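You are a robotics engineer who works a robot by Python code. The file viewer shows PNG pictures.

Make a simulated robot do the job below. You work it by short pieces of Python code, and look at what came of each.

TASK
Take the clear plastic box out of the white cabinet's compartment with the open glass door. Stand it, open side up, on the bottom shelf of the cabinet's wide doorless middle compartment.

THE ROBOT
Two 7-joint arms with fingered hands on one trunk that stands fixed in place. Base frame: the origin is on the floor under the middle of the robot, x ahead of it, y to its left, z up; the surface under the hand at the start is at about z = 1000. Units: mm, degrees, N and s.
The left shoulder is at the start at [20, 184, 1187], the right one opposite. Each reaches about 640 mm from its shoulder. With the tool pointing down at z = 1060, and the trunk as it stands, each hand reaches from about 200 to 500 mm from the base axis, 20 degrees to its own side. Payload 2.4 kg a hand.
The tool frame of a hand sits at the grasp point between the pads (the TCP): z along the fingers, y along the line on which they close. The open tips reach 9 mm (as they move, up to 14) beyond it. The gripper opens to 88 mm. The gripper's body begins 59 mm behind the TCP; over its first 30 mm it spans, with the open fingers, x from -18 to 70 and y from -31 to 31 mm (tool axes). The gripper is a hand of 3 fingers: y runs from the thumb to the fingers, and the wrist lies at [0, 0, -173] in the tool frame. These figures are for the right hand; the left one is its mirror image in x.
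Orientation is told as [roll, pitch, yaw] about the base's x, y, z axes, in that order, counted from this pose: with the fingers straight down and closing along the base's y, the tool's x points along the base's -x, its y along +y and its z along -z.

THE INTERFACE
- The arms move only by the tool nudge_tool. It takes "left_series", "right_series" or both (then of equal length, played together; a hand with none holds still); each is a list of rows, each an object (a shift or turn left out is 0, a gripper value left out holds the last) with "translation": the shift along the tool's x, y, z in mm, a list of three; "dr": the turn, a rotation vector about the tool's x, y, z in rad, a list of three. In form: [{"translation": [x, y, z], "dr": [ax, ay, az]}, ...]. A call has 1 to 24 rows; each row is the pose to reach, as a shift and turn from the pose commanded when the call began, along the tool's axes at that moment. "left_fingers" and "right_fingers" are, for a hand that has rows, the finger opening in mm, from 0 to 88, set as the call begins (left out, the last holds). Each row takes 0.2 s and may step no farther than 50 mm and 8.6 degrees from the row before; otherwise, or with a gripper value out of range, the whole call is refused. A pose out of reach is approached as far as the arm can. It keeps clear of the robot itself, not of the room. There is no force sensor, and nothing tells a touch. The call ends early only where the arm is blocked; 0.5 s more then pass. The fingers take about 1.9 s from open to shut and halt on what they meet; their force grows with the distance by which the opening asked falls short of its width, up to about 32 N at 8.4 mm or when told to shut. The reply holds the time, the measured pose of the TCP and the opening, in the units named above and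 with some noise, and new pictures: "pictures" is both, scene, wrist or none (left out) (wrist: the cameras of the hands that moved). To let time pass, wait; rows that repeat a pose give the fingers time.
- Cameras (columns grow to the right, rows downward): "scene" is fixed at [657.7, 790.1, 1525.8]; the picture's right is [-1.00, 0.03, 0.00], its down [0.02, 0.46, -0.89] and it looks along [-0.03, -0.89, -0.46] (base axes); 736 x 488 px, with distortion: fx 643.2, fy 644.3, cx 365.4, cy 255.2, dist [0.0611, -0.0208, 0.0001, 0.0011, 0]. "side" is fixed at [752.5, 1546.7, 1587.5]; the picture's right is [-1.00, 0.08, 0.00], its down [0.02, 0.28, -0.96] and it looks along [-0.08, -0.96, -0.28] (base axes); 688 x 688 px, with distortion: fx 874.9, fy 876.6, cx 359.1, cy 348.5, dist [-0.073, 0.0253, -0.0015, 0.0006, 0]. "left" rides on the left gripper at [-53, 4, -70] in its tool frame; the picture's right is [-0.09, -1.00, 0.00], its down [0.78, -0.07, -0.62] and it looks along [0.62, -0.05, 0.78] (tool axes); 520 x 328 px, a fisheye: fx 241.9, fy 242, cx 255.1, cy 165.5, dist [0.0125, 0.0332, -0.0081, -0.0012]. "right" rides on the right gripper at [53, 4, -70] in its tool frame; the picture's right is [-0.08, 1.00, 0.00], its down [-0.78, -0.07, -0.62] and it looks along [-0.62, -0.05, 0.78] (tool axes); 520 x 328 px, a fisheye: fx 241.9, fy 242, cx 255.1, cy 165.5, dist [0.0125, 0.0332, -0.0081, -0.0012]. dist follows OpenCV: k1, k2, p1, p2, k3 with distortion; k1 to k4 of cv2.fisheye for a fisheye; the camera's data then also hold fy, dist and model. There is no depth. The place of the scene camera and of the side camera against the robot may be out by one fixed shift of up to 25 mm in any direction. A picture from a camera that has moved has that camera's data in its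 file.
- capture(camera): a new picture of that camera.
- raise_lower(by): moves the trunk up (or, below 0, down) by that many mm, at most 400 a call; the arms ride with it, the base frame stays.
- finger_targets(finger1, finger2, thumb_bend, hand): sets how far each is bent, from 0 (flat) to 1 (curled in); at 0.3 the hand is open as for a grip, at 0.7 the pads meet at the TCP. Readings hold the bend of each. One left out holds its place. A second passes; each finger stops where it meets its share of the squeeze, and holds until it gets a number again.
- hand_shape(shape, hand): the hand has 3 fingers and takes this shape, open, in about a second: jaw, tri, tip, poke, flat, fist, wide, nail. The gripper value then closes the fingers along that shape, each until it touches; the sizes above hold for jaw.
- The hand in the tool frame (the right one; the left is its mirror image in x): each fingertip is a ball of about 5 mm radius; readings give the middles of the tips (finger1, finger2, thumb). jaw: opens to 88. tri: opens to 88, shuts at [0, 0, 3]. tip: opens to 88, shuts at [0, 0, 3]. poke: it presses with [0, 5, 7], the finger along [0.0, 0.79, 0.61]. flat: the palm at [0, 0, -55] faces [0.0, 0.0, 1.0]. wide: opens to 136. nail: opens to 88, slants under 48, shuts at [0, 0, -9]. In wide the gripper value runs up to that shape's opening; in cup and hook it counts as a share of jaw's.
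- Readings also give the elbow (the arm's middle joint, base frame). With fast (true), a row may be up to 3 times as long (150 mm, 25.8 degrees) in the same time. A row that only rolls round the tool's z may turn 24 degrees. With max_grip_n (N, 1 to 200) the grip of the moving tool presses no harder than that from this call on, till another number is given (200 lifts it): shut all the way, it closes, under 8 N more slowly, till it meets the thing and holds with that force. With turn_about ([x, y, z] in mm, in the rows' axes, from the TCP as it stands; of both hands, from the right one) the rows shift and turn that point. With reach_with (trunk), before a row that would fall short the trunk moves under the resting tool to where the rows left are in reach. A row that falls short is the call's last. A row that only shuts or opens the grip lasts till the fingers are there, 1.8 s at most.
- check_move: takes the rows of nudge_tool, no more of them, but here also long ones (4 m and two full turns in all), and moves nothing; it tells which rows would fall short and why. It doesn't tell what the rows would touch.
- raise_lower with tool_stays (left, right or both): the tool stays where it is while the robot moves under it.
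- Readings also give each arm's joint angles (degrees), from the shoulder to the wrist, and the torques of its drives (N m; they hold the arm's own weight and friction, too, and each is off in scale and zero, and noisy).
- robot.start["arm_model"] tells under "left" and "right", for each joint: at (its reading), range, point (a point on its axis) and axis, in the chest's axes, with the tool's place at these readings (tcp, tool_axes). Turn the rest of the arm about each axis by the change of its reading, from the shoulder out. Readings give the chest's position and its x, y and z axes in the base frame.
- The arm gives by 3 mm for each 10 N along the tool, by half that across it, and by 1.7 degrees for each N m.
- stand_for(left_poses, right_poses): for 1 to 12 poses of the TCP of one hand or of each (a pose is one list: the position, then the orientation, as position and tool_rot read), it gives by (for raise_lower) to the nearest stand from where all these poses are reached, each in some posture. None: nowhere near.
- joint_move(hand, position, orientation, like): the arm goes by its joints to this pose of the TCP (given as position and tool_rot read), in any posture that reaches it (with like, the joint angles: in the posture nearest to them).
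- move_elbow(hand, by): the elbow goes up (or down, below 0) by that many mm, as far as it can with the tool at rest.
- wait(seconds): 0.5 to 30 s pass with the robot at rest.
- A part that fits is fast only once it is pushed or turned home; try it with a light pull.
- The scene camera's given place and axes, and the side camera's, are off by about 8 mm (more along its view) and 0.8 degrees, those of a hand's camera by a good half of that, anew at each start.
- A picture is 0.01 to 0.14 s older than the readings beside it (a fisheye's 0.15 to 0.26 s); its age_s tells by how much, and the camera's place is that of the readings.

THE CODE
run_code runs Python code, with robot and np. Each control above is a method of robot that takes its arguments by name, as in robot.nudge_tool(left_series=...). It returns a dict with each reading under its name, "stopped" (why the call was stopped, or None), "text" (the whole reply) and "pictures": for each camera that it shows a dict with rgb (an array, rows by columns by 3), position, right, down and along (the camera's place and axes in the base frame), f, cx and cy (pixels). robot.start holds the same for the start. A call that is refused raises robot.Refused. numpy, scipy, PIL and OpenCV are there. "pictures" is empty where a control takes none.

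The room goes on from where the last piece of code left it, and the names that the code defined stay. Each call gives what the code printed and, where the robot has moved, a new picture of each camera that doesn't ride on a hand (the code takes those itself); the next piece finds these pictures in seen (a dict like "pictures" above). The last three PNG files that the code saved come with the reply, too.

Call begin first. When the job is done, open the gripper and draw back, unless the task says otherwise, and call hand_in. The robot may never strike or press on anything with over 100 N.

Request:
begin()

```text
The code runs in /workdir/runs/start0.
t: 0.0
left_position: [324.2, -10.3, 1209.3]
left_tool_rot: [0.0, 0.0, -0.1]
left_grip_width: 88.2
left_shape: jaw
left_bend: [0.3, 0.3, 0.3]
left_fingertips: [[-8.1, 49.2, 3.3], [7.7, 48.5, 2.5], [-0.7, -49.9, 2.7]]
left_joint angles: [128.8, 3.8, 79.8, 67.8, 128.5, 98.4, -26.6]
left_joint torques: [9.08, 1.36, 2.54, -1.96, -0.06, 0.04, 0.01]
left_elbow: [210.7, 174.2, 1333.9]
right_position: [253.2, -276.4, 1251.2]
right_tool_rot: [0.0, 0.0, -0.1]
right_grip_width: 88.1
right_shape: jaw
right_bend: [0.3, 0.3, 0.3]
right_fingertips: [[7.4, 47.9, 3.6], [-8.0, 48.9, 3.4], [0.3, -49.9, 2.9]]
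right_joint angles: [169.6, -15.8, -41.5, 96.4, 18.7, -86.3, -131.8]
right_joint torques: [3.67, -0.42, -0.25, -2.38, -0.06, -0.01, -0.04]
right_elbow: [84.6, -136.4, 1413.8]
trunk travel left (down, up): [-400.0, 430.0]
chest position: [0.3, 0.3, 1186.8]
chest axes: [[1.0, 0.0002, -0.0002], [-0.0002, 1.0, 0.0], [0.0002, 0.0, 1.0]]
at 0 s; pictures: scene, side
```

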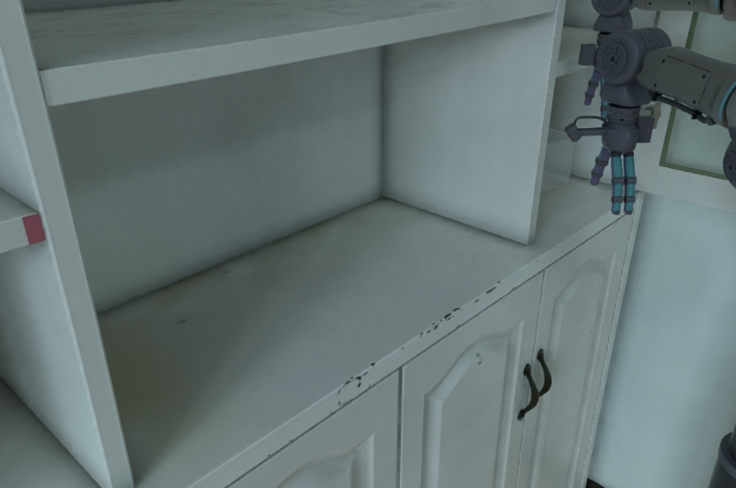

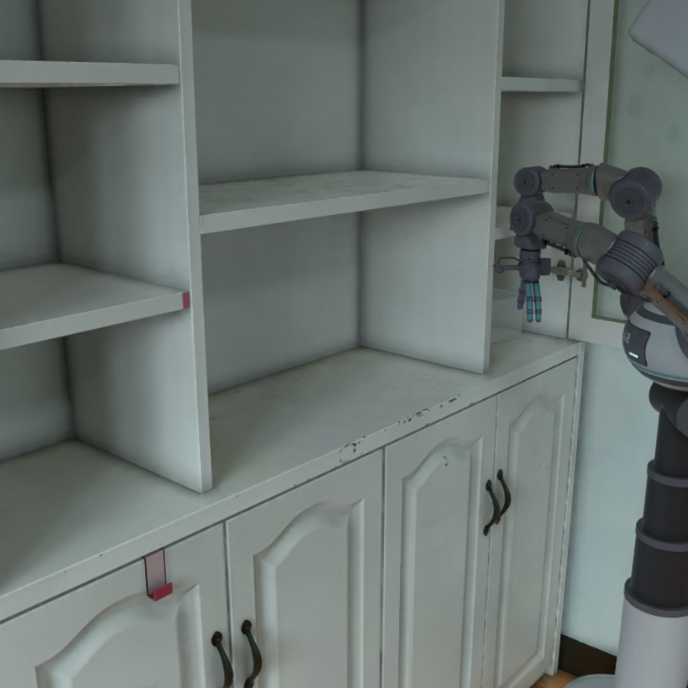

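```python
import json
from PIL import Image
print(robot.start.keys())
print(json.dumps(robot.start["arm_model"],indent=0,default=str)[:3000])
for c in ['scene','side','left','right']:
    r=robot.capture(camera=c)
    p=r['pictures'][c]
    print(c,{k:v for k,v in p.items() if k!='rgb'})
    Image.fromarray(p['rgb']).save(f'{c}0.png')
im=Image.open('scene0.png').crop((490,0,736,260)).resize((984,1040),Image.LANCZOS); im.save('z.png')
for c in ['left','right']:
    im=Image.open(f'{c}0.png').resize((1040,656),Image.LANCZOS); im.save(f'{c}z.png')
```

```text
dict_keys(['stopped', 'text', 't', 'left_position', 'left_tool_rot', 'left_grip_width', 'left_shape', 'left_bend', 'left_fingertips', 'left_joint angles', 'left_joint torques', 'left_elbow', 'right_position', 'right_tool_rot', 'right_grip_width', 'right_shape', 'right_bend', 'right_fingertips', 'right_joint angles', 'right_joint torques', 'right_elbow', 'trunk travel left (down, up)', 'chest position', 'chest axes', 'pictures', 'arm_model'])
{
"left": {
"at": [
128.85,
3.78,
79.76,
67.78,
128.53,
98.4,
-26.64
],
"range": [
[
-66.0,
170.0
],
[
-23.0,
147.0
],
[
-147.0,
147.0
],
[
2.0,
144.0
],
[
-164.0,
164.0
],
[
-115.0,
115.0
],
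[
-172.0,
172.0
]
],
"point": [
[
19.7,
123.2,
0.2
],
[
19.7,
184.4,
0.2
],
[
75.5,
189.1,
45.2
],
[
209.8,
174.4,
147.4
],
[
258.4,
123.3,
173.9
],
[
325.1,
-9.5,
195.9
],
[
325.1,
-9.5,
140.9
]
],
"axis": [
[
0.0,
-1.0,
0.0
],
[
-0.6274,
0.0,
0.7787
],
[
-0.777,
-0.0659,
-0.626
],
[
0.6083,
0.1773,
-0.7736
],
[
-0.4438,
0.8841,
-0.1463
],
[
0.8937,
0.4487,
0.0003
],
[
-0.0004,
0.0001,
1.0
]
],
"slides": [
false,
false,
false,
false,
false,
false,
false
],
"tcp": [
325.1,
-9.5,
22.8
],
"tool_axes": [
[
-1.0,
-0.0004,
-0.0004
],
[
-0.0004,
1.0,
-0.0001
],
[
0.0004,
-0.0001,
-1.0
]
]
},
"right": {
"at": [
169.6,
-15.8,
-41.55,
96.44,
18.73,
-86.34,
-131.8
],
"range": [
[
-66.0,
170.0
],
[
-23.0,
147.0
],
[
-147.0,
147.0
],
[
2.0,
144.0
],
[
-164.0,
164.0
],
[
-115.0,
115.0
],
[
-172.0,
172.0
]
],
"point": [
[
19.7,
-123.1,
0.2
],
[
19.7,
-184.3,
0.2
],
[
32.2,
-164.7,
68.2
],
[
81.4,
-135.8,
227.7
],
[
140.8,
-177.6,
248.0
],
[
252.5,
-277.4,
238.4
],
[
252.5,
-277.4,
183.4
]
],
"axis": [
[
0.0,
-1.0,
0.0
],
[
0.9836,
0.0,
-0.1803
],
[
0.1735,
0.2724,
0.9464
],
[
0.6156,
0.7201,
-0.3201
],
[
0.7444,
-0.6647,
-0.0637
],
[
-0.666,
-0.7459,
-0.0004
],
[
0.0003,
0.0003,
-1.0
]
],
"slides": [
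false,
false,
false,
false,
false,
false,
false
],
"tcp": [
252.6,
-277.3,
65.3
],
"tool_axes": [
[
-1.0,
-0.0007,
-0.0003
],
[
-0.0007,
1.0,
0.0003
],
[
0.0003,
0.0003,
-1.0
]
]
}
}
scene {'position': array([ 657.7,  790.1, 1525.8]), 'right': array([-0.9994,  0.0335,  0.    ]), 'down': array([ 0.0154,  0.4607, -0.8874]), 'along': array([-0.0297, -0.8869, -0.4609]), 'f': 643.2, 'cx': 365.4, 'cy': 255.2, 'fy': 644.3, 'dist': array([ 0.0611, -0.0208,  0.0001,  0.0011,  0.    ]), 'model': 'radial', 'age_s': 0.137}
side {'position': array([ 752.5, 1546.7, 1587.5]), 'right': array([-0.9965,  0.083 ,  0.    ]), 'down': array([ 0.0232,  0.279 , -0.96  ]), 'along': array([-0.0797, -0.9567, -0.28  ]), 'f': 874.9, 'cx': 359.1, 'cy': 348.5, 'fy': 876.6, 'dist': array([-0.073 ,  0.0253, -0.0015,  0.0006,  0.    ]), 'model': 'radial', 'age_s': 0.13}
left {'position': array([ 379.7,   -4. , 1278.6]), 'right': array([ 0.0846, -0.9964,  0.0018]), 'down': array([-0.781 , -0.0651,  0.6212]), 'along': array([-0.6189, -0.0539, -0.7836]), 'f': 241.9, 'cx': 255.1, 'cy': 165.5, 'fy': 242.0, 'dist': array([ 0.0125,  0.0332, -0.0081, -0.0012]), 'model': 'fisheye', 'age_s': 0.25}
right {'position': array([ 201.8, -272.6, 1321.5]), 'right': array([ 0.0842,  0.9965, -0.0014]), 'down': array([ 0.7804, -0.0651,  0.6218]), 'along': array([ 0.6195, -0.0535, -0.7831]), 'f': 241.9, 'cx': 255.1, 'cy': 165.5, 'fy': 242.0, 'dist': array([ 0.0125,  0.0332, -0.0081, -0.0012]), 'model': 'fisheye', 'age_s': 0.201}
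at 0 s; pictures: z.png, leftz.png, rightz.png
```

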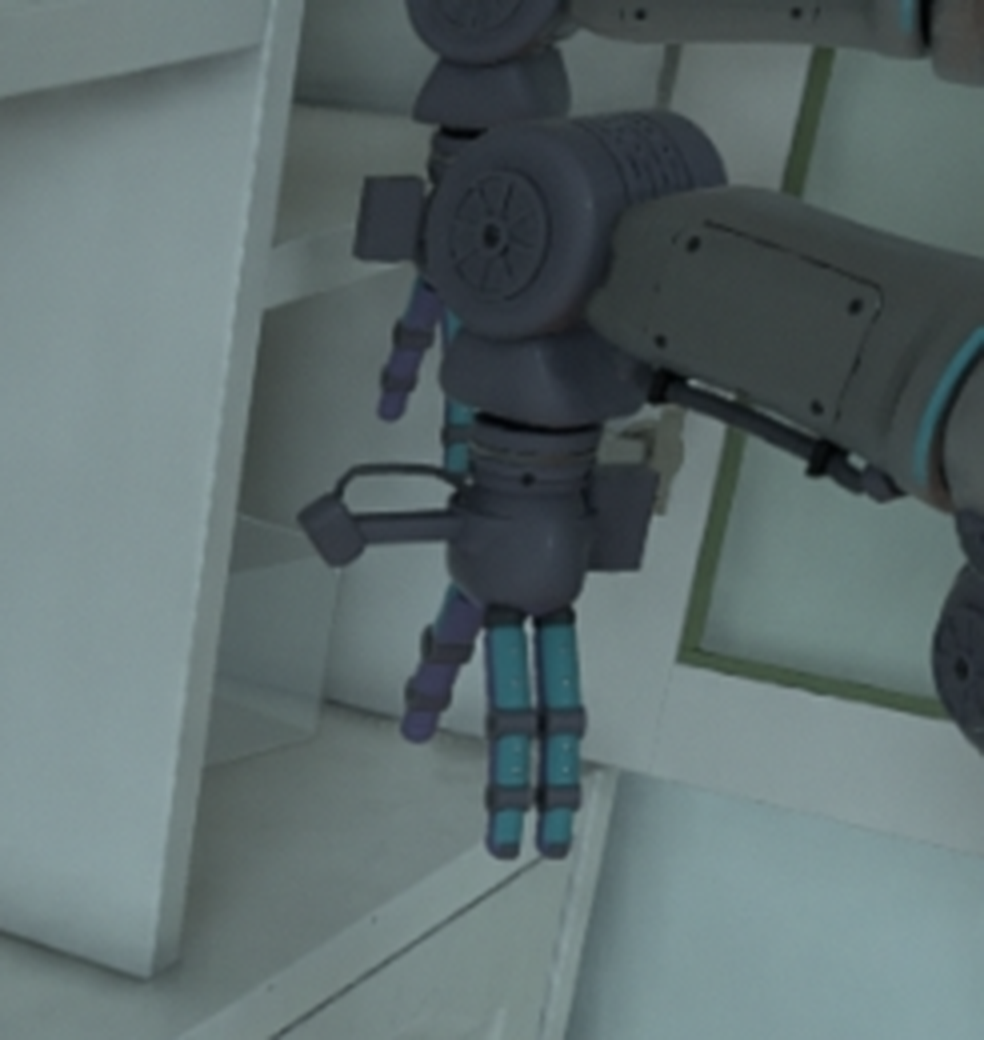

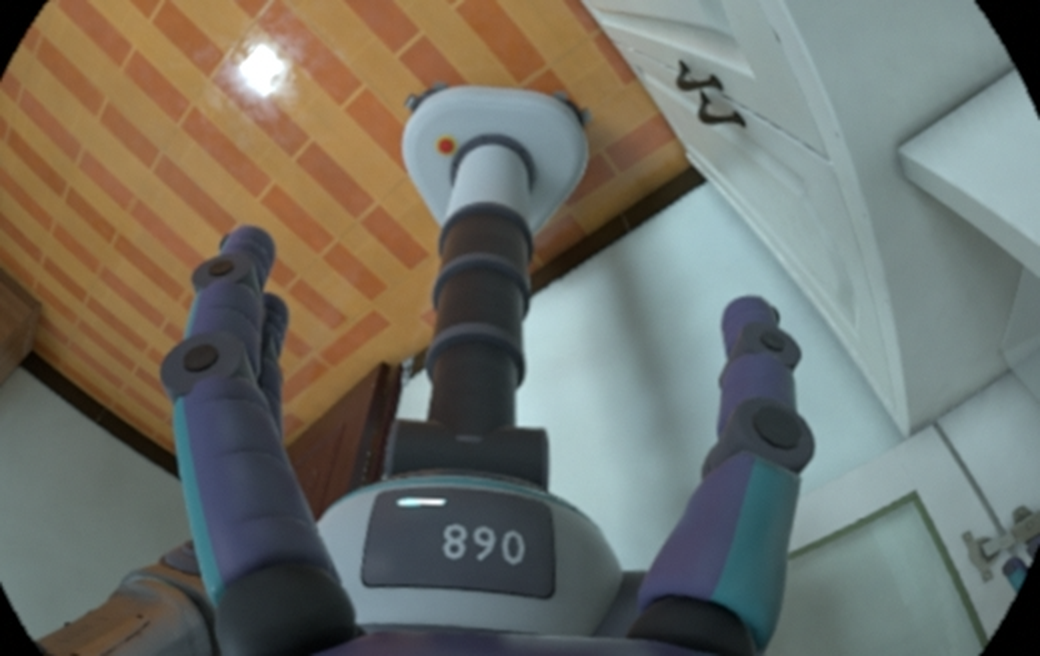

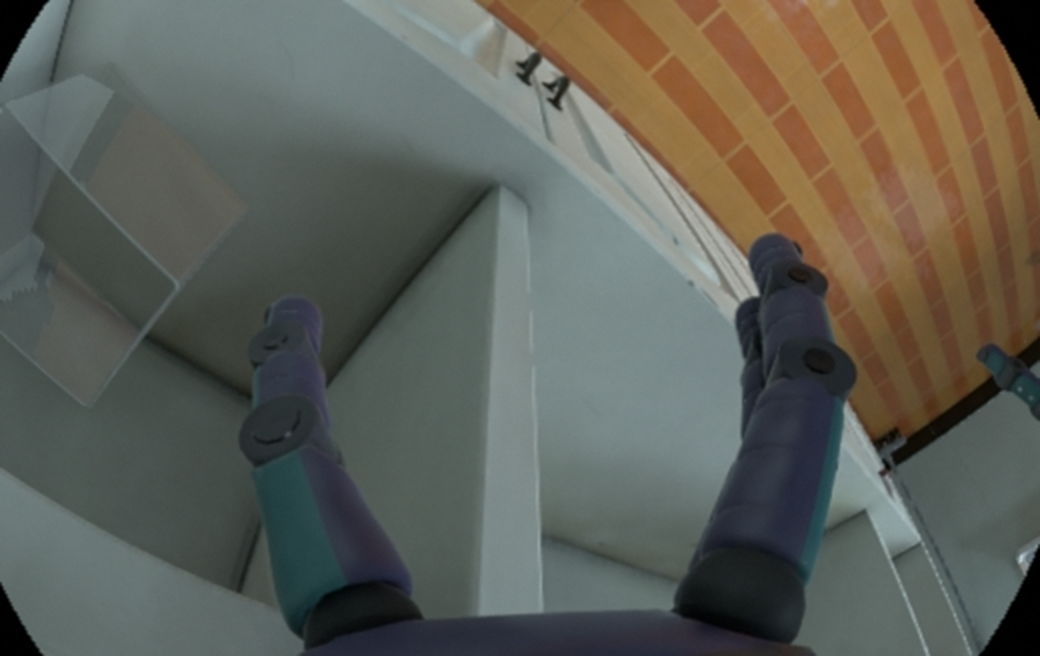

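```python
import cv2
from scipy.spatial.transform import Rotation as Rot
from scipy.optimize import least_squares
np.set_printoptions(precision=1,suppress=True)
PIC={}
def cap(c,name=None):
    p=robot.capture(camera=c)['pictures'][c]
    if name: PIC[name]=p
    return p
def K(p): return np.array([[p['f'],0,p['cx']],[0,p['fy'],p['cy']],[0,0,1.]])
def ray(p,u,v):
    pt=np.array([[[u,v]]],float)
    if p['model']=='fisheye':
        x=(u-p['cx'])/p['f'];y=(v-p['cy'])/p['fy'];td=np.hypot(x,y);k=p['dist'];t=td
        for _ in range(30):
            f=t*(1+k[0]*t**2+k[1]*t**4+k[2]*t**6+k[3]*t**8)-td
            df=1+3*k[0]*t**2+5*k[1]*t**4+7*k[2]*t**6+9*k[3]*t**8
            t-=f/df
        d=np.array([np.sin(t)*x/max(td,1e-9),np.sin(t)*y/max(td,1e-9),np.cos(t)])
    else:
        x,y=cv2.undistortPoints(pt,K(p),np.array(p['dist']))[0,0]; d=np.array([x,y,1.])
    d=d[0]*p['right']+d[1]*p['down']+d[2]*p['along']
    return np.array(p['position'],float),d/np.linalg.norm(d)
def proj(p,P):
    P=np.atleast_2d(np.array(P,float))-p['position']
    c=np.stack([P@p['right'],P@p['down'],P@p['along']],1)
    if p['model']=='fisheye':
        r=np.hypot(c[:,0],c[:,1]);t=np.arctan2(r,c[:,2]);k=p['dist']
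        td=t*(1+k[0]*t**2+k[1]*t**4+k[2]*t**6+k[3]*t**8)
        return np.stack([p['cx']+p['f']*td*c[:,0]/np.maximum(r,1e-9),p['cy']+p['fy']*td*c[:,1]/np.maximum(r,1e-9)],1)
    return cv2.projectPoints(c,np.zeros(3),np.zeros(3),K(p),np.array(p['dist']))[0][:,0]
def onz(p,u,v,z):
    o,d=ray(p,u,v); return o+d*(z-o[2])/d[2]
def tri(obs):
    A=np.zeros((3,3));b=np.zeros(3);rs=[]
    for p,u,v in obs:
        o,d=ray(p,u,v);M=np.eye(3)-np.outer(d,d);A+=M;b+=M@o;rs.append((o,M))
    X=np.linalg.solve(A,b)
    return X,[round(float(np.linalg.norm(M@(X-o))),1) for o,M in rs]
def zoom(p,box,s,fn,gain=False,grid=True,pts=None):
    a=p['rgb'] if isinstance(p,dict) else p
    x0,y0,x1,y1=box
    a=a[y0:y1,x0:x1].astype(np.float32)
    if gain:
        lo,hi=np.percentile(a,1),np.percentile(a,99); a=(a-lo)/(hi-lo)*255
    a=cv2.resize(np.clip(a,0,255).astype(np.uint8),None,fx=s,fy=s,interpolation=cv2.INTER_CUBIC)
    a=np.ascontiguousarray(a)
    if grid:
        st=20 if s>=3 else 50
        for x in range((x0//st+1)*st,x1,st):
            X=int((x-x0+.5)*s);cv2.line(a,(X,0),(X,8),(255,255,0),1);cv2.putText(a,str(x),(X-12,20),0,.38,(255,255,0),1)
        for y in range((y0//st+1)*st,y1,st):
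            Y=int((y-y0+.5)*s);cv2.line(a,(0,Y),(8,Y),(255,255,0),1);cv2.putText(a,str(y),(10,Y+4),0,.38,(255,255,0),1)
    if pts is not None:
        for u,v in pts:
            if np.isfinite(u) and abs(u)<5000 and abs(v)<5000: cv2.circle(a,(int((u-x0+.5)*s),int((v-y0+.5)*s)),2,(255,0,0),-1)
    Image.fromarray(a).save(fn)
for c in ['scene','side','left','right']: cap(c,c+'0')
zoom(PIC['scene0'],(0,0,736,488),2,'a.png')
zoom(PIC['side0'],(440,0,688,400),3,'b.png')
zoom(PIC['right0'],(0,0,280,328),4,'c.png',gain=True)
S,D,R0,L0=PIC['scene0'],PIC['side0'],PIC['right0'],PIC['left0']
print(tri([(S,528,243),(D,483,373),(R0,249,92)]))
print(tri([(S,528,243),(D,483,373)]))
print(tri([(S,384,197),(D,360,347)]))
print(tri([(S,644,193),(D,584,343),(L0,453,217)]))
```

```text
(array([ 321.6, -289.5,  987.8]), [6.3, 1.7, 7.6])
(array([ 322.3, -273.9,  992.2]), [2.3, 2.3])
(array([ 574. , -540.9,  979.9]), [2.4, 2.4])
(array([ -22.2, -595.2,  958.1]), [12.2, 4.6, 9.0])
at 0 s; pictures: a.png, b.png, c.png
```

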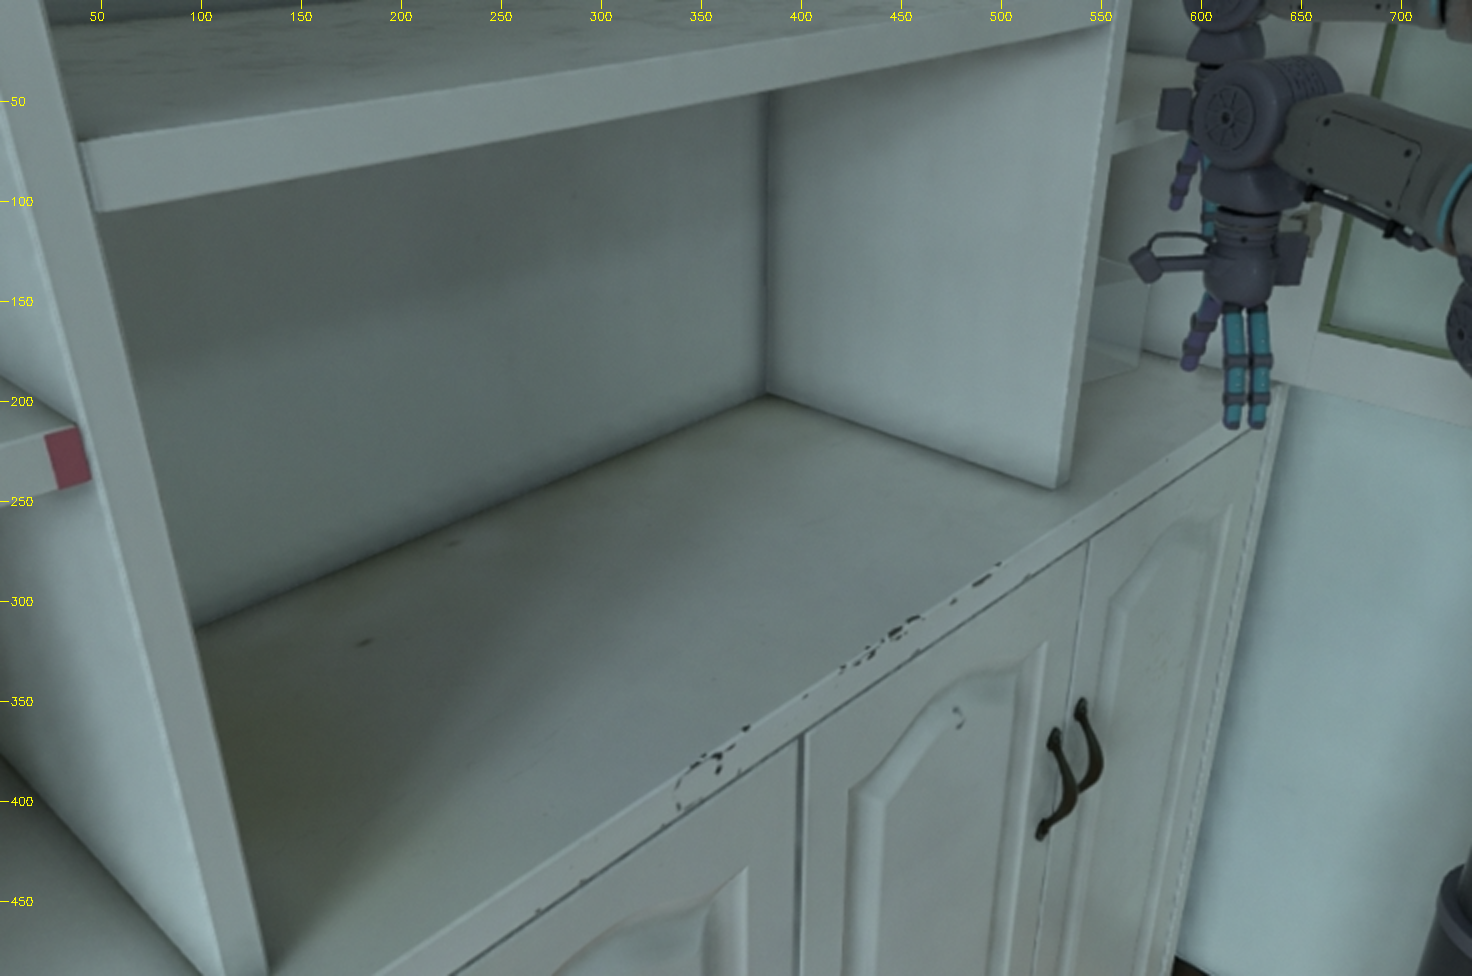

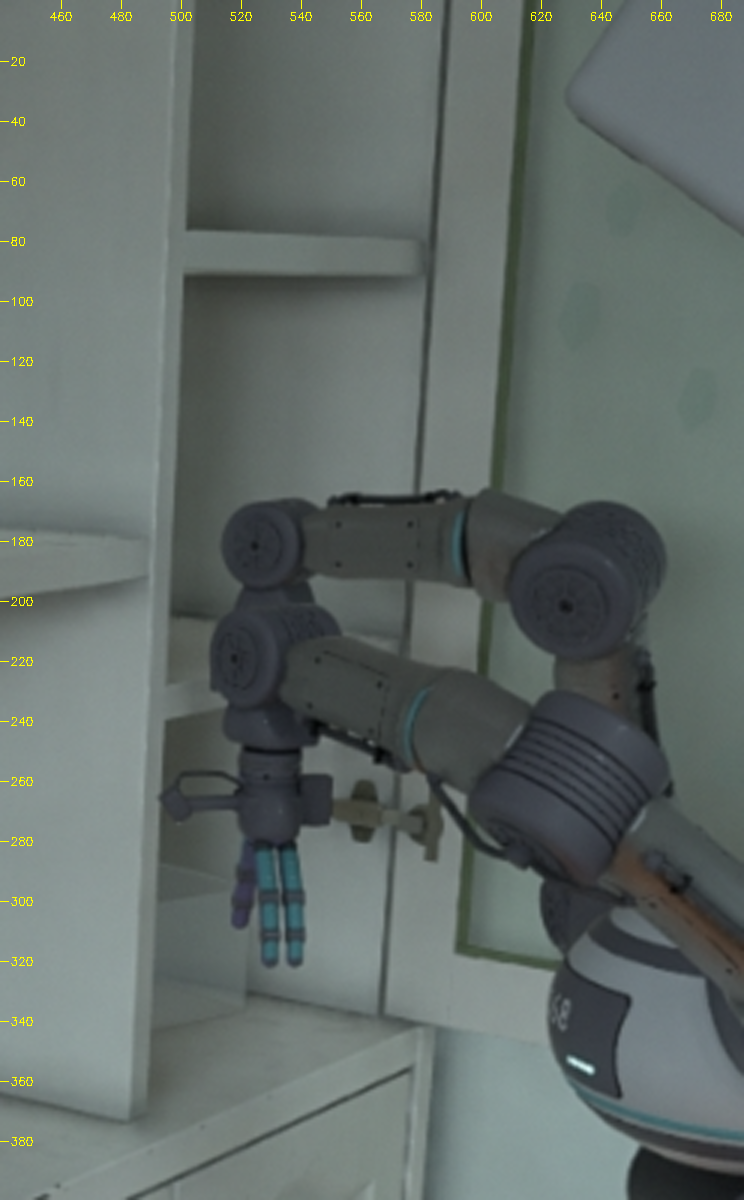

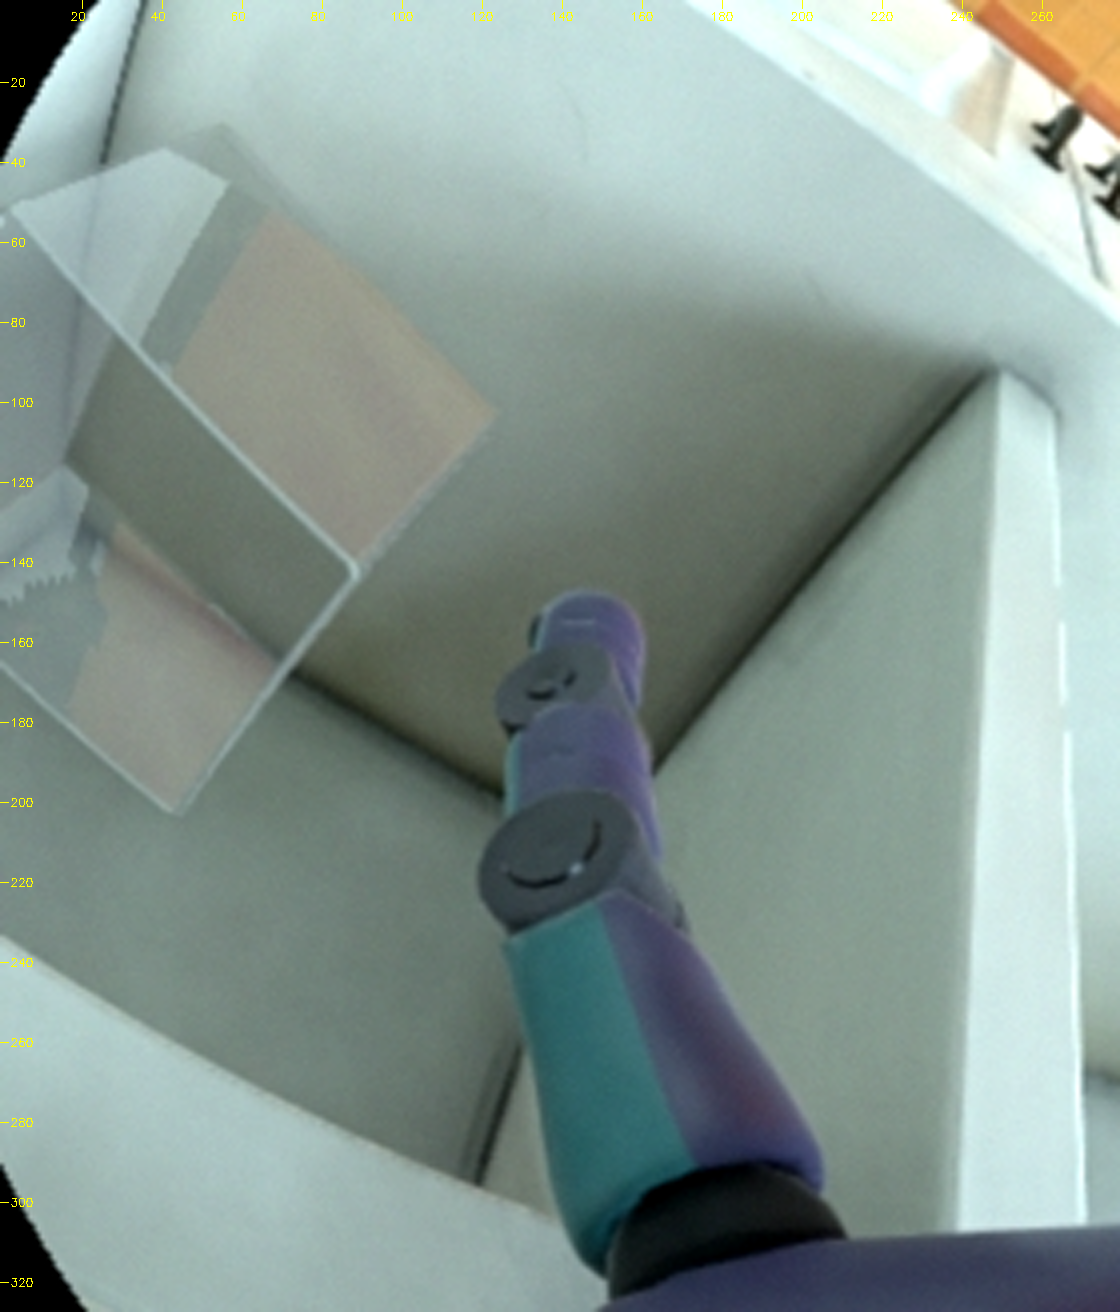

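```python
print('mid shelf right front bottom',tri([(S,554,12),(D,489,192)]))
print('mid shelf left front top',tri([(S,43,70),(D,200,216)]))
print('mid shelf left front bot',tri([(S,49,105),(D,201,234)]))
print('mark',tri([(S,37,214),(D,188,292)]))
print('door gap',tri([(S,401,367),(D,383,448)]))
print('door gap2',tri([(S,544,270),(D,498,395)]))
print('box bottom corner',tri([(S,569.5,183),(D,521.5,335),(R0,56,31)]))
print('box bottom corner',tri([(S,569.5,183),(D,521.5,335)]))
print('box top corner',tri([(S,574,139),(D,522,297),(R0,2,51)]))
for z in (980,990,1000):
    print(z)
    for nm,(u,v) in dict(divL=(263,101),divR=(249,92),boxR=(56,31),boxL=(124,102),edge1=(175,2),edge2=(280,80),side1=(35,2),side2=(26,39),back1=(74,169),back2=(125,199),div2=(163,193)).items():
        print('  ',nm,onz(R0,u,v,z))
    for nm,(u,v) in dict(div=(528,243),back=(384,197),backl=(99,313),e1=(190,486),e2=(560,246),divleft=(133,486)).items():
        print('  S',nm,onz(S,u,v,z))
    for nm,(u,v) in dict(div=(483,373),back=(360,347),divleft=(212,489),divleft2=(203,492),corner=(580,342),hinge=(567,338)).items():
        print('  D',nm,onz(D,u,v,z))
zoom(PIC['left0'],(340,0,520,328),4,'c.png',gain=True)
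```

```text
mid shelf right front bottom (array([ 320.6, -300.7, 1388.5]), [1.9, 1.9])
mid shelf left front top (array([ 874. ,  302.3, 1424.7]), [2.1, 2.1])
mid shelf left front bot (array([ 873.7,  306.2, 1400.1]), [2.5, 2.5])
mark (array([ 895. ,  320.4, 1319.8]), [2.3, 2.3])
door gap (array([581.2,  36. , 950.4]), [0.5, 0.5])
door gap2 (array([ 292.1, -252.2,  946.8]), [1.5, 1.5])
box bottom corner (array([ 163.8, -561.4, 1000. ]), [9.7, 4.6, 13.3])
box bottom corner (array([ 164.2, -539.7, 1004.4]), [3.5, 3.5])
box top corner (array([ 165.2, -568.6, 1098.9]), [8.3, 5.5, 12.1])
980
   divL [ 348.5 -273.5  980. ]
   divR [ 332.1 -293.2  980. ]
   boxR [ 173.4 -588.7  980. ]
   boxL [ 320.8 -500.2  980. ]
   edge1 [ 187.1 -378.5  980. ]
   edge2 [ 316.6 -246.4  980. ]
   side1 [ 112.4 -616.6  980. ]
   side2 [ 162.7 -665.   980. ]
   back1 [ 448.4 -697.8  980. ]
   back2 [ 544.4 -599.4  980. ]
   div2 [ 529.3 -494.8  980. ]
  S div [ 311.8 -300.1  980. ]
  S back [ 571.8 -539.4  980. ]
  S backl [1044.   -79.2  980. ]
  S e1 [830.6 274.4 980. ]
  S e2 [ 255.5 -285.4  980. ]
  S divleft [891.9 271.5 980. ]
  D div [ 316.3 -308.3  980. ]
  D back [ 576.2 -542.1  980. ]
  D divleft [881.6 252.8 980. ]
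  D divleft2 [895.1 262.9 980. ]
  D corner [  12.4 -540.4  980. ]
  D hinge [  33.9 -580.3  980. ]
990
   divL [ 344.2 -273.4  990. ]
   divR [ 328.3 -292.6  990. ]
   boxR [ 174.2 -579.5  990. ]
   boxL [ 317.3 -493.5  990. ]
   edge1 [ 187.6 -375.4  990. ]
   edge2 [ 313.2 -247.2  990. ]
   side1 [ 115.  -606.6  990. ]
   side2 [ 163.8 -653.5  990. ]
   back1 [ 441.2 -685.4  990. ]
   back2 [ 534.3 -589.9  990. ]
   div2 [ 519.7 -488.3  990. ]
  S div [ 318.2 -280.1  990. ]
  S back [ 573.3 -515.   990. ]
  S backl [1036.9  -63.3  990. ]
  S e1 [827.4 283.8 990. ]
  S e2 [ 262.8 -265.7  990. ]
  S divleft [887.6 281.  990. ]
  D div [ 323.5 -277.8  990. ]
  D back [ 579.1 -507.7  990. ]
  D divleft [879.5 274.1 990. ]
  D divleft2 [892.8 284.  990. ]
  D corner [  24.6 -506.   990. ]
  D hinge [  45.8 -545.3  990. ]
1000
   divL [ 339.9 -273.4 1000. ]
   divR [ 324.5 -292.  1000. ]
   boxR [ 175.  -570.2 1000. ]
   boxL [ 313.8 -486.9 1000. ]
   edge1 [ 188.  -372.3 1000. ]
   edge2 [ 309.8 -247.9 1000. ]
   side1 [ 117.6 -596.5 1000. ]
   side2 [ 165. -642. 1000.]
   back1 [ 434.  -672.9 1000. ]
   back2 [ 524.3 -580.3 1000. ]
   div2 [ 510.1 -481.8 1000. ]
  S div [ 324.5 -260.1 1000. ]
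  S back [ 574.9 -490.6 1000. ]
  S backl [1029.8  -47.4 1000. ]
  S e1 [ 824.2  293.2 1000. ]
  S e2 [ 270.2 -246.  1000. ]
  S divleft [ 883.3  290.5 1000. ]
  D div [ 330.7 -247.2 1000. ]
  D back [ 582.  -473.3 1000. ]
  D divleft [ 877.4  295.4 1000. ]
  D divleft2 [ 890.4  305.1 1000. ]
  D corner [  36.8 -471.7 1000. ]
  D hinge [  57.6 -510.3 1000. ]
at 0 s; pictures: c.png
```

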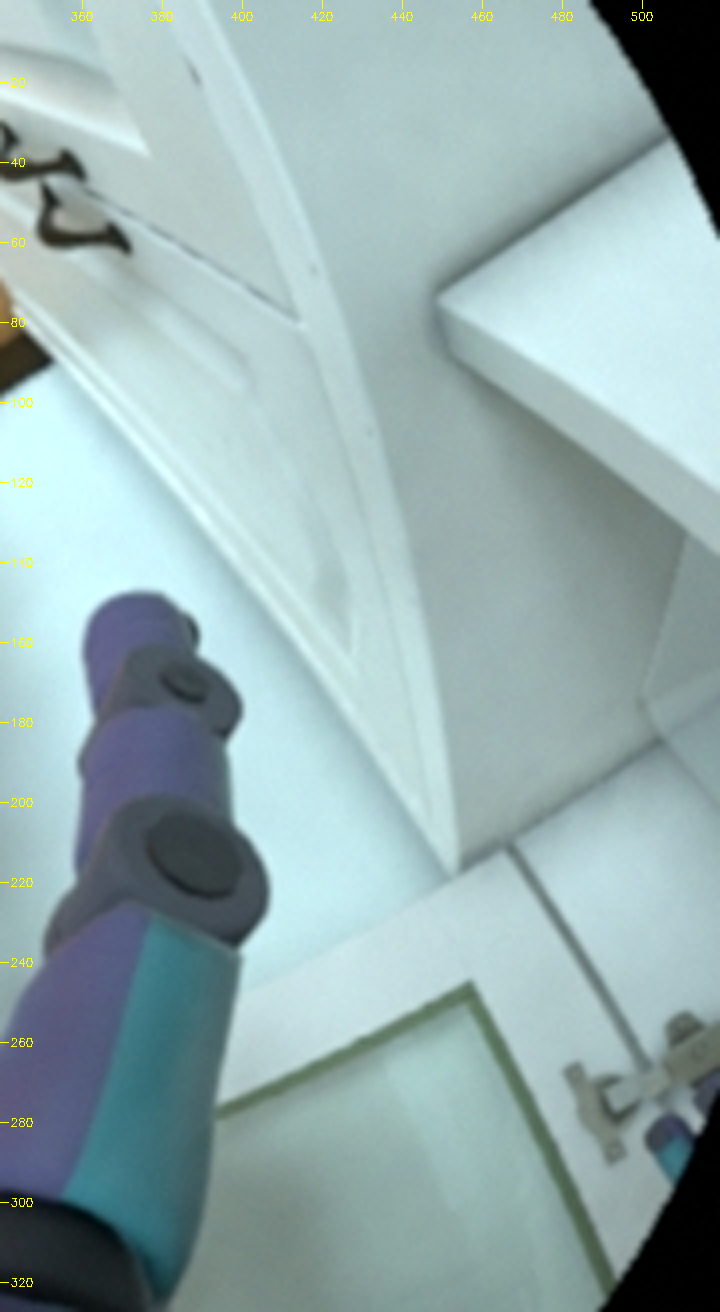

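```python
RD=np.diag([-1.,1,-1])
def rpy2R(r): return Rot.from_euler('xyz',r,degrees=True).as_matrix()@RD
def R2rpy(R): return Rot.from_matrix(R@RD.T).as_euler('xyz',degrees=True)
CAB=Rot.from_euler('z',-45,degrees=True).as_matrix()
def c2b(p): return np.array(p,float)@CAB.T
def b2c(p): return np.array(p,float)@CAB
ST=dict(robot.start)
def upd(r):
    global ST
    for k,v in r.items():
        if k not in('pictures',): ST[k]=v
    if r.get('stopped'): print('STOPPED:',r['stopped'])
    return r
def pose(h): return np.array(ST[h+'_position'],float),rpy2R(ST[h+'_tool_rot'])
AM=robot.start['arm_model']
def fk(h,q,chest=None):
    m=AM[h];R=np.eye(3);t=np.zeros(3);pts=[];axs=[]
    for i in range(7):
        p=R@np.array(m['point'][i])+t;a=R@np.array(m['axis'][i]);a/=np.linalg.norm(a)
        pts.append(p);axs.append(a)
        Ri=Rot.from_rotvec(a*np.radians(q[i]-m['at'][i])).as_matrix()
        R=Ri@R;t=Ri@(t-p)+p
    c=np.array(ST['chest position'] if chest is None else [0,0,chest],float)
    return R@np.array(m['tcp'])+t+c,R@np.array(m['tool_axes']).T,np.array(pts)+c,np.array(axs)
def rows_to(h,P,R=None,step=20,astep=5,frm=None):
    p0,R0=pose(h) if frm is None else frm
    if R is None:R=R0
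    d=R0.T@(np.array(P,float)-p0);rv=Rot.from_matrix(R0.T@R).as_rotvec()
    n=max(1,int(np.ceil(max(np.linalg.norm(d)/step,np.degrees(np.linalg.norm(rv))/astep))))
    return [{'translation':(d*i/n).tolist(),'dr':(rv*i/n).tolist()} for i in range(1,n+1)]
def show(h):
    p,R=pose(h)
    print(h,'base',p,'cab',b2c(p),'rpy',np.array(ST[h+'_tool_rot']),'w',ST[h+'_grip_width'],'\n   q',ST[h+'_joint angles'],'elbow cab',b2c(ST[h+'_elbow']),'chest',ST['chest position'][2],'\n   tq',ST[h+'_joint torques'])
def move(h,P,R=None,step=20,astep=5,fingers=None,**kw):
    while True:
        rows=rows_to(h,P,R,step,astep);last=len(rows)<=24
        a={h+'_series':rows[:24]}
        if fingers is not None:a[h+'_fingers']=fingers
        r=upd(robot.nudge_tool(**a,**kw))
        if last or r['stopped']:break
    show(h);return r
def chk(h,P,R=None,step=40,astep=8):
    r=robot.check_move(**{h+'_series':rows_to(h,P,R,step,astep)[:24]});print(r['text'])
for h in('left','right'):
    p,R,pts,_=fk(h,ST[h+'_joint angles']);print(p,R2rpy(R),b2c(pts))
chk('left',[300,220,1209])
chk('right',[220,-250,1200],rpy2R([0,0,-60]))
```

```text
[ 325.4   -9.2 1209.4] [-0.  0.  0.] [[ -73.2  101.5 1187. ]
 [-116.5  144.7 1187. ]
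 [ -80.3  187.6 1232. ]
 [  25.1  272.2 1334.1]
 [  95.6  270.5 1360.5]
 [ 236.6  223.7 1382.5]
 [ 236.6  223.7 1327.5]]
[ 253.1 -277.  1252.2] [-0.  -0.   0.1] [[ 101.   -72.7 1187. ]
 [ 144.2 -116.  1187. ]
 [ 139.2  -93.3 1255. ]
 [ 153.6  -38.  1414.5]
 [ 225.1  -25.5 1434.8]
 [ 374.7  -16.9 1425.3]
 [ 374.7  -17.  1370.3]]
every row is in reach
left fingertips at the last pose, as now bent (base frame): [[309.0, 270.0, 1206.0], [293.0, 270.0, 1206.0], [301.0, 171.0, 1206.0]]
right hand would fall short: row 5, 6, 7, 8 (row 5: joint 1, 2 at its end (1 is at the shoulder); short by 5.0 mm and 4.0 degrees; another posture of the arm reaches the last pose; with reach_with the robot looks for a place from which the rows are in reach)
right fingertips at the last pose, as now bent (base frame): [[258.0, -220.0, 1197.0], [266.0, -233.0, 1197.0], [176.0, -276.0, 1198.0]]
at 0 s; pictures: scene, side
```

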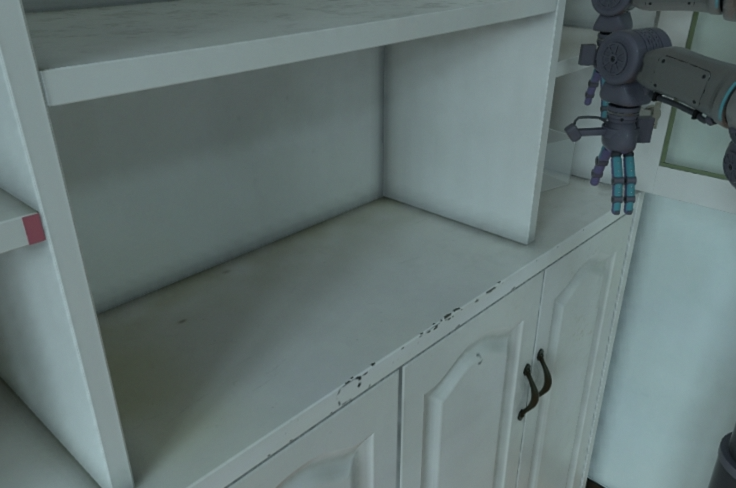

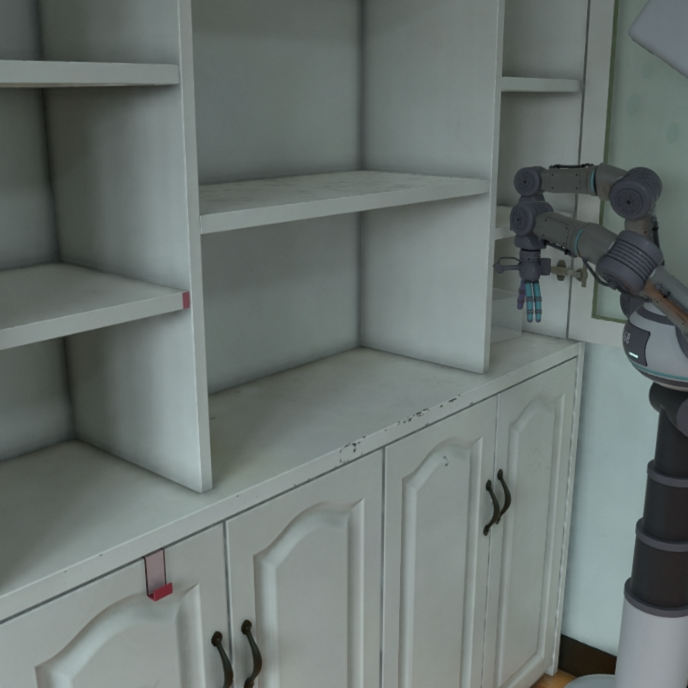

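```python
move('left',[300,220,1209])
move('right',[245,-268,1251],rpy2R([0,0,-35]))
robot.wait(seconds=0.5)
cap('right','r1')
move('right',[245,-268,1251],rpy2R([0,0,-75]))
robot.wait(seconds=0.5)
cap('right','r2')
zoom(PIC['r1'],(0,0,520,328),3,'a.png')
zoom(PIC['r2'],(0,0,520,328),3,'b.png')
```

```text
left base [ 301.6  222.1 1209.1] cab [  56.2  370.3 1209.1] rpy [-0.1  0.  -0.1] w 88.2 
   q [141.5, 50.2, 66.8, 96.7, 123.4, 104.3, -45.9] elbow cab [-152.5  346.6 1314.7] chest 1186.4 
   tq [6.9, -2.69, 3.12, -1.39, -0.08, 0.08, 0.03]
right base [ 244.5 -268.2 1252.7] cab [ 362.5  -16.8 1252.7] rpy [ -0.1  -0.1 -34.8] w 88.1 
   q [165.9, -23.2, -50.1, 99.2, 25.6, -89.5, -104.4] elbow cab [ 140.8   -9.4 1403.5] chest 1186.5 
   tq [3.36, 0.75, -0.76, -2.35, -0.03, -0.08, -0.02]
right base [ 245.3 -268.7 1249.4] cab [ 363.5  -16.5 1249.4] rpy [ -0.1  -0.1 -74.9] w 88.1 
   q [165.6, -23.5, -50.2, 99.5, 25.9, -89.4, -64.6] elbow cab [ 140.5  -11.7 1403.1] chest 1186.3 
   tq [3.35, 0.62, -0.55, -2.28, -0.03, 0.04, -0.05]
at 8 s; pictures: scene, side, a.png, b.png
```

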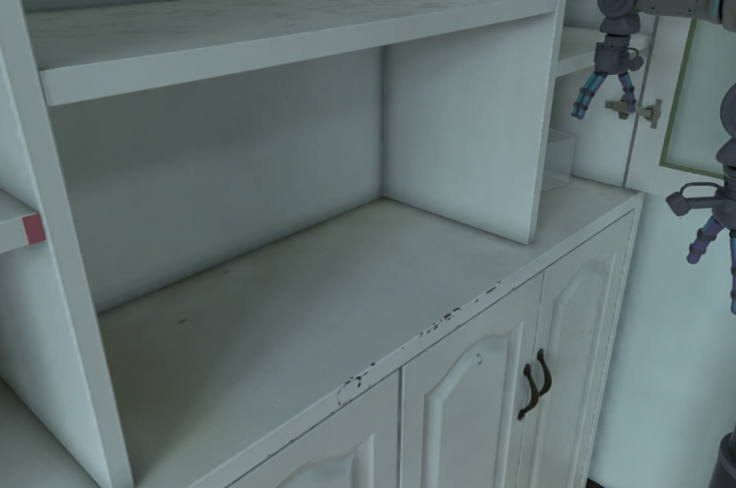

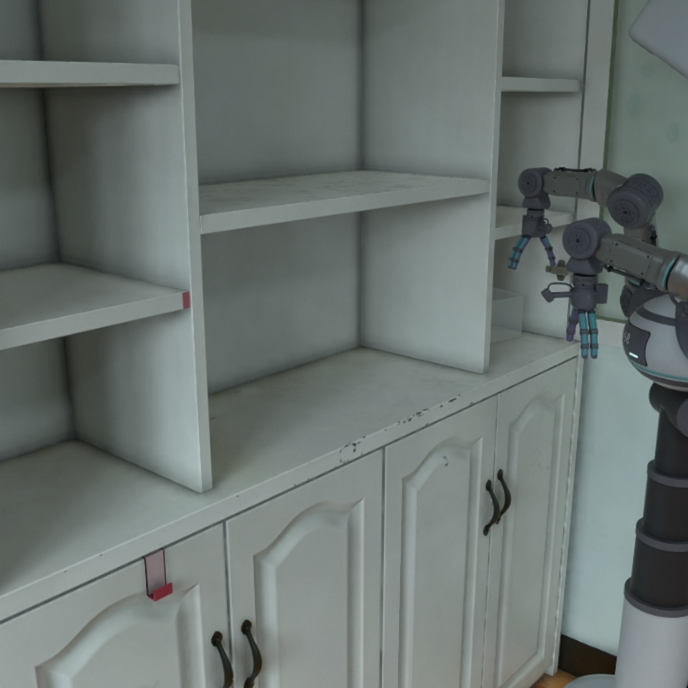

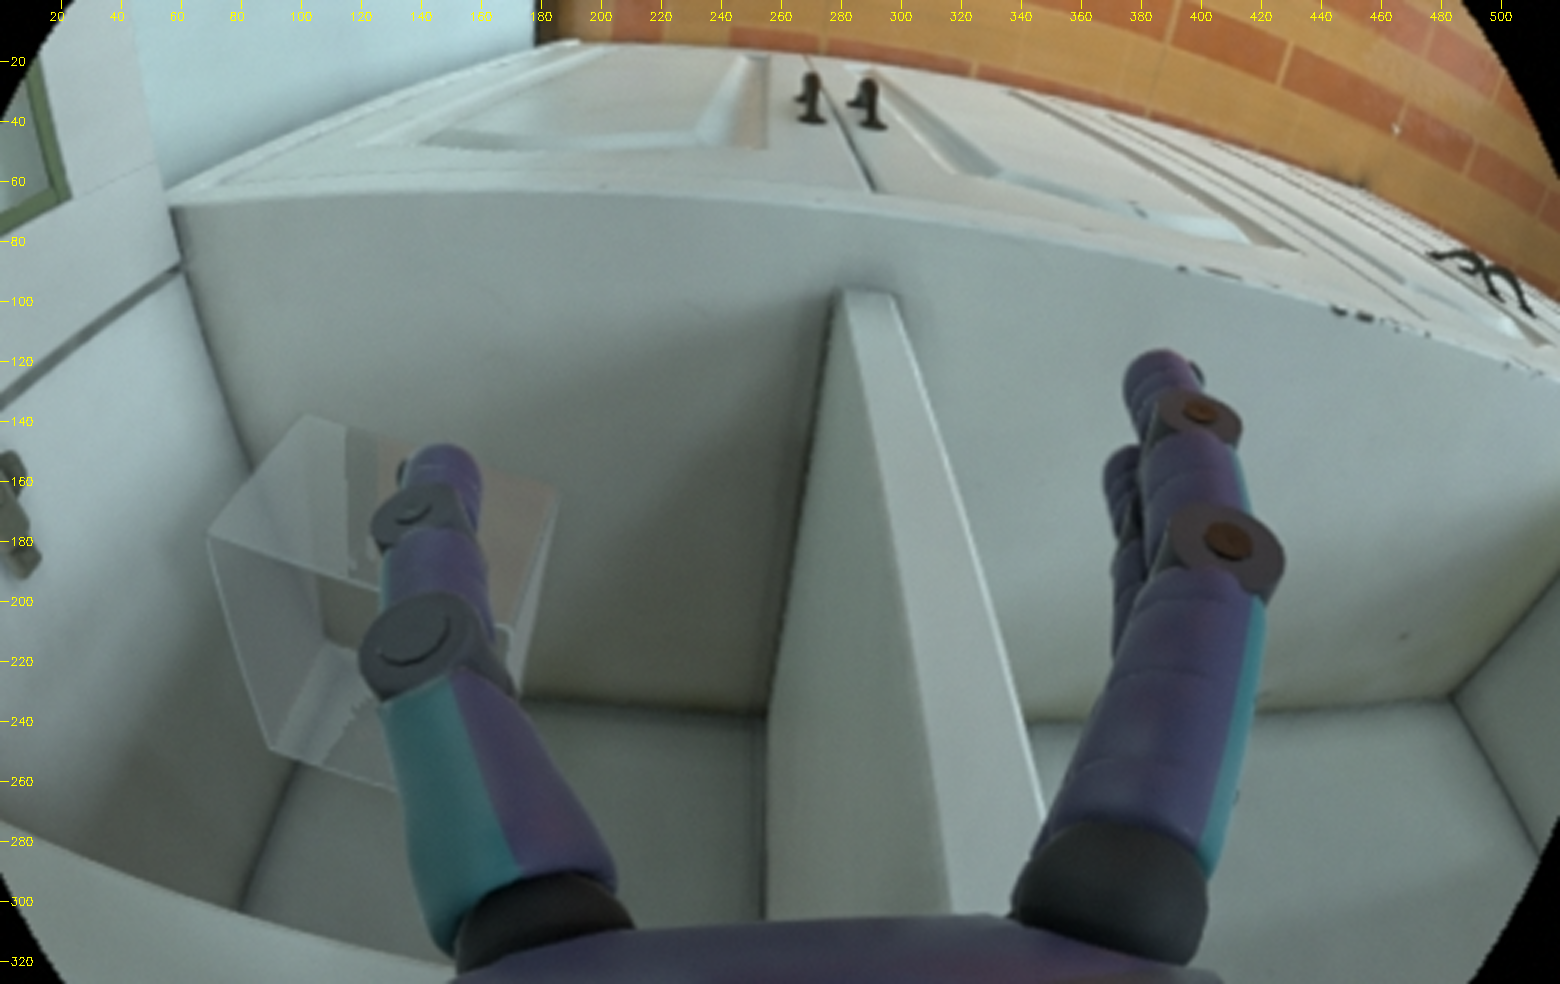

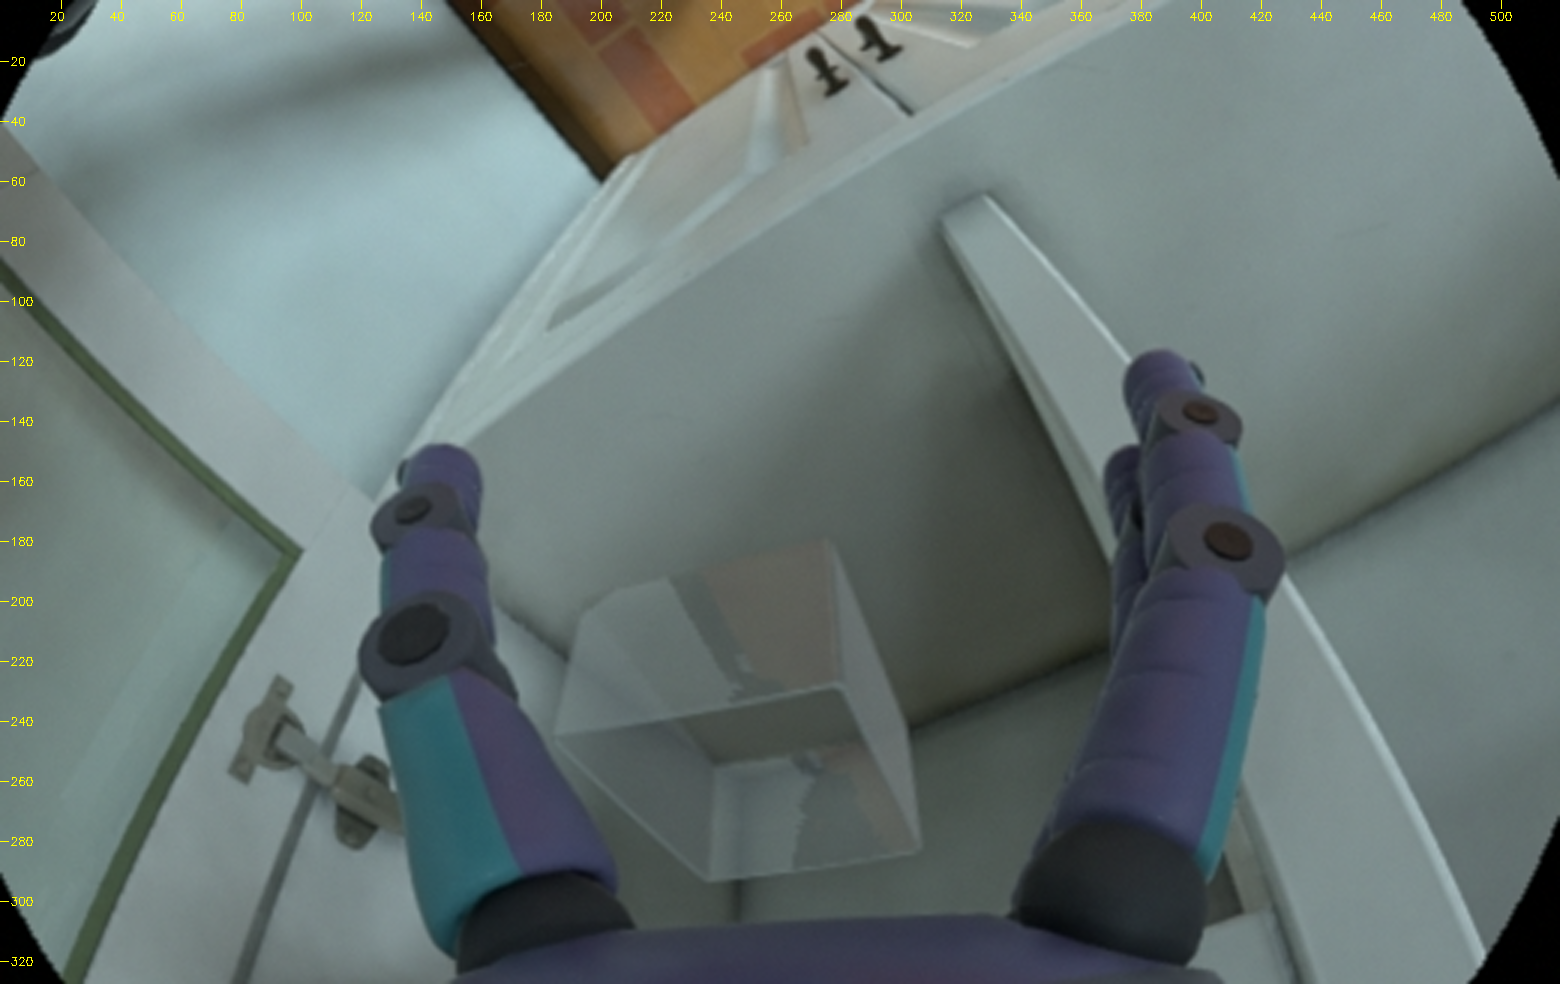

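```python
cap('scene','s1');cap('side','d1')
upd(robot.raise_lower(by=-110));show('right')
robot.wait(seconds=0.5)
cap('right','r3')
zoom(PIC['r2'],(160,160,340,328),6,'a.png',gain=True)
zoom(PIC['r3'],(0,0,520,328),3,'b.png')
a=PIC['s1'];zoom(a,(520,0,680,220),5,'c.png',gain=True)
```

```text
right base [ 244.8 -268.  1141.6] cab [ 362.6  -16.4 1141.6] rpy [ -0.2   0.  -74.8] w 88.1 
   q [165.7, -23.5, -50.0, 99.6, 25.8, -89.3, -64.6] elbow cab [ 138.8   -9.5 1291.6] chest 1076.4 
   tq [3.07, -0.35, -0.46, -1.86, 0.01, 0.06, -0.07]
at 10 s; pictures: scene, side, a.png, b.png, c.png
```

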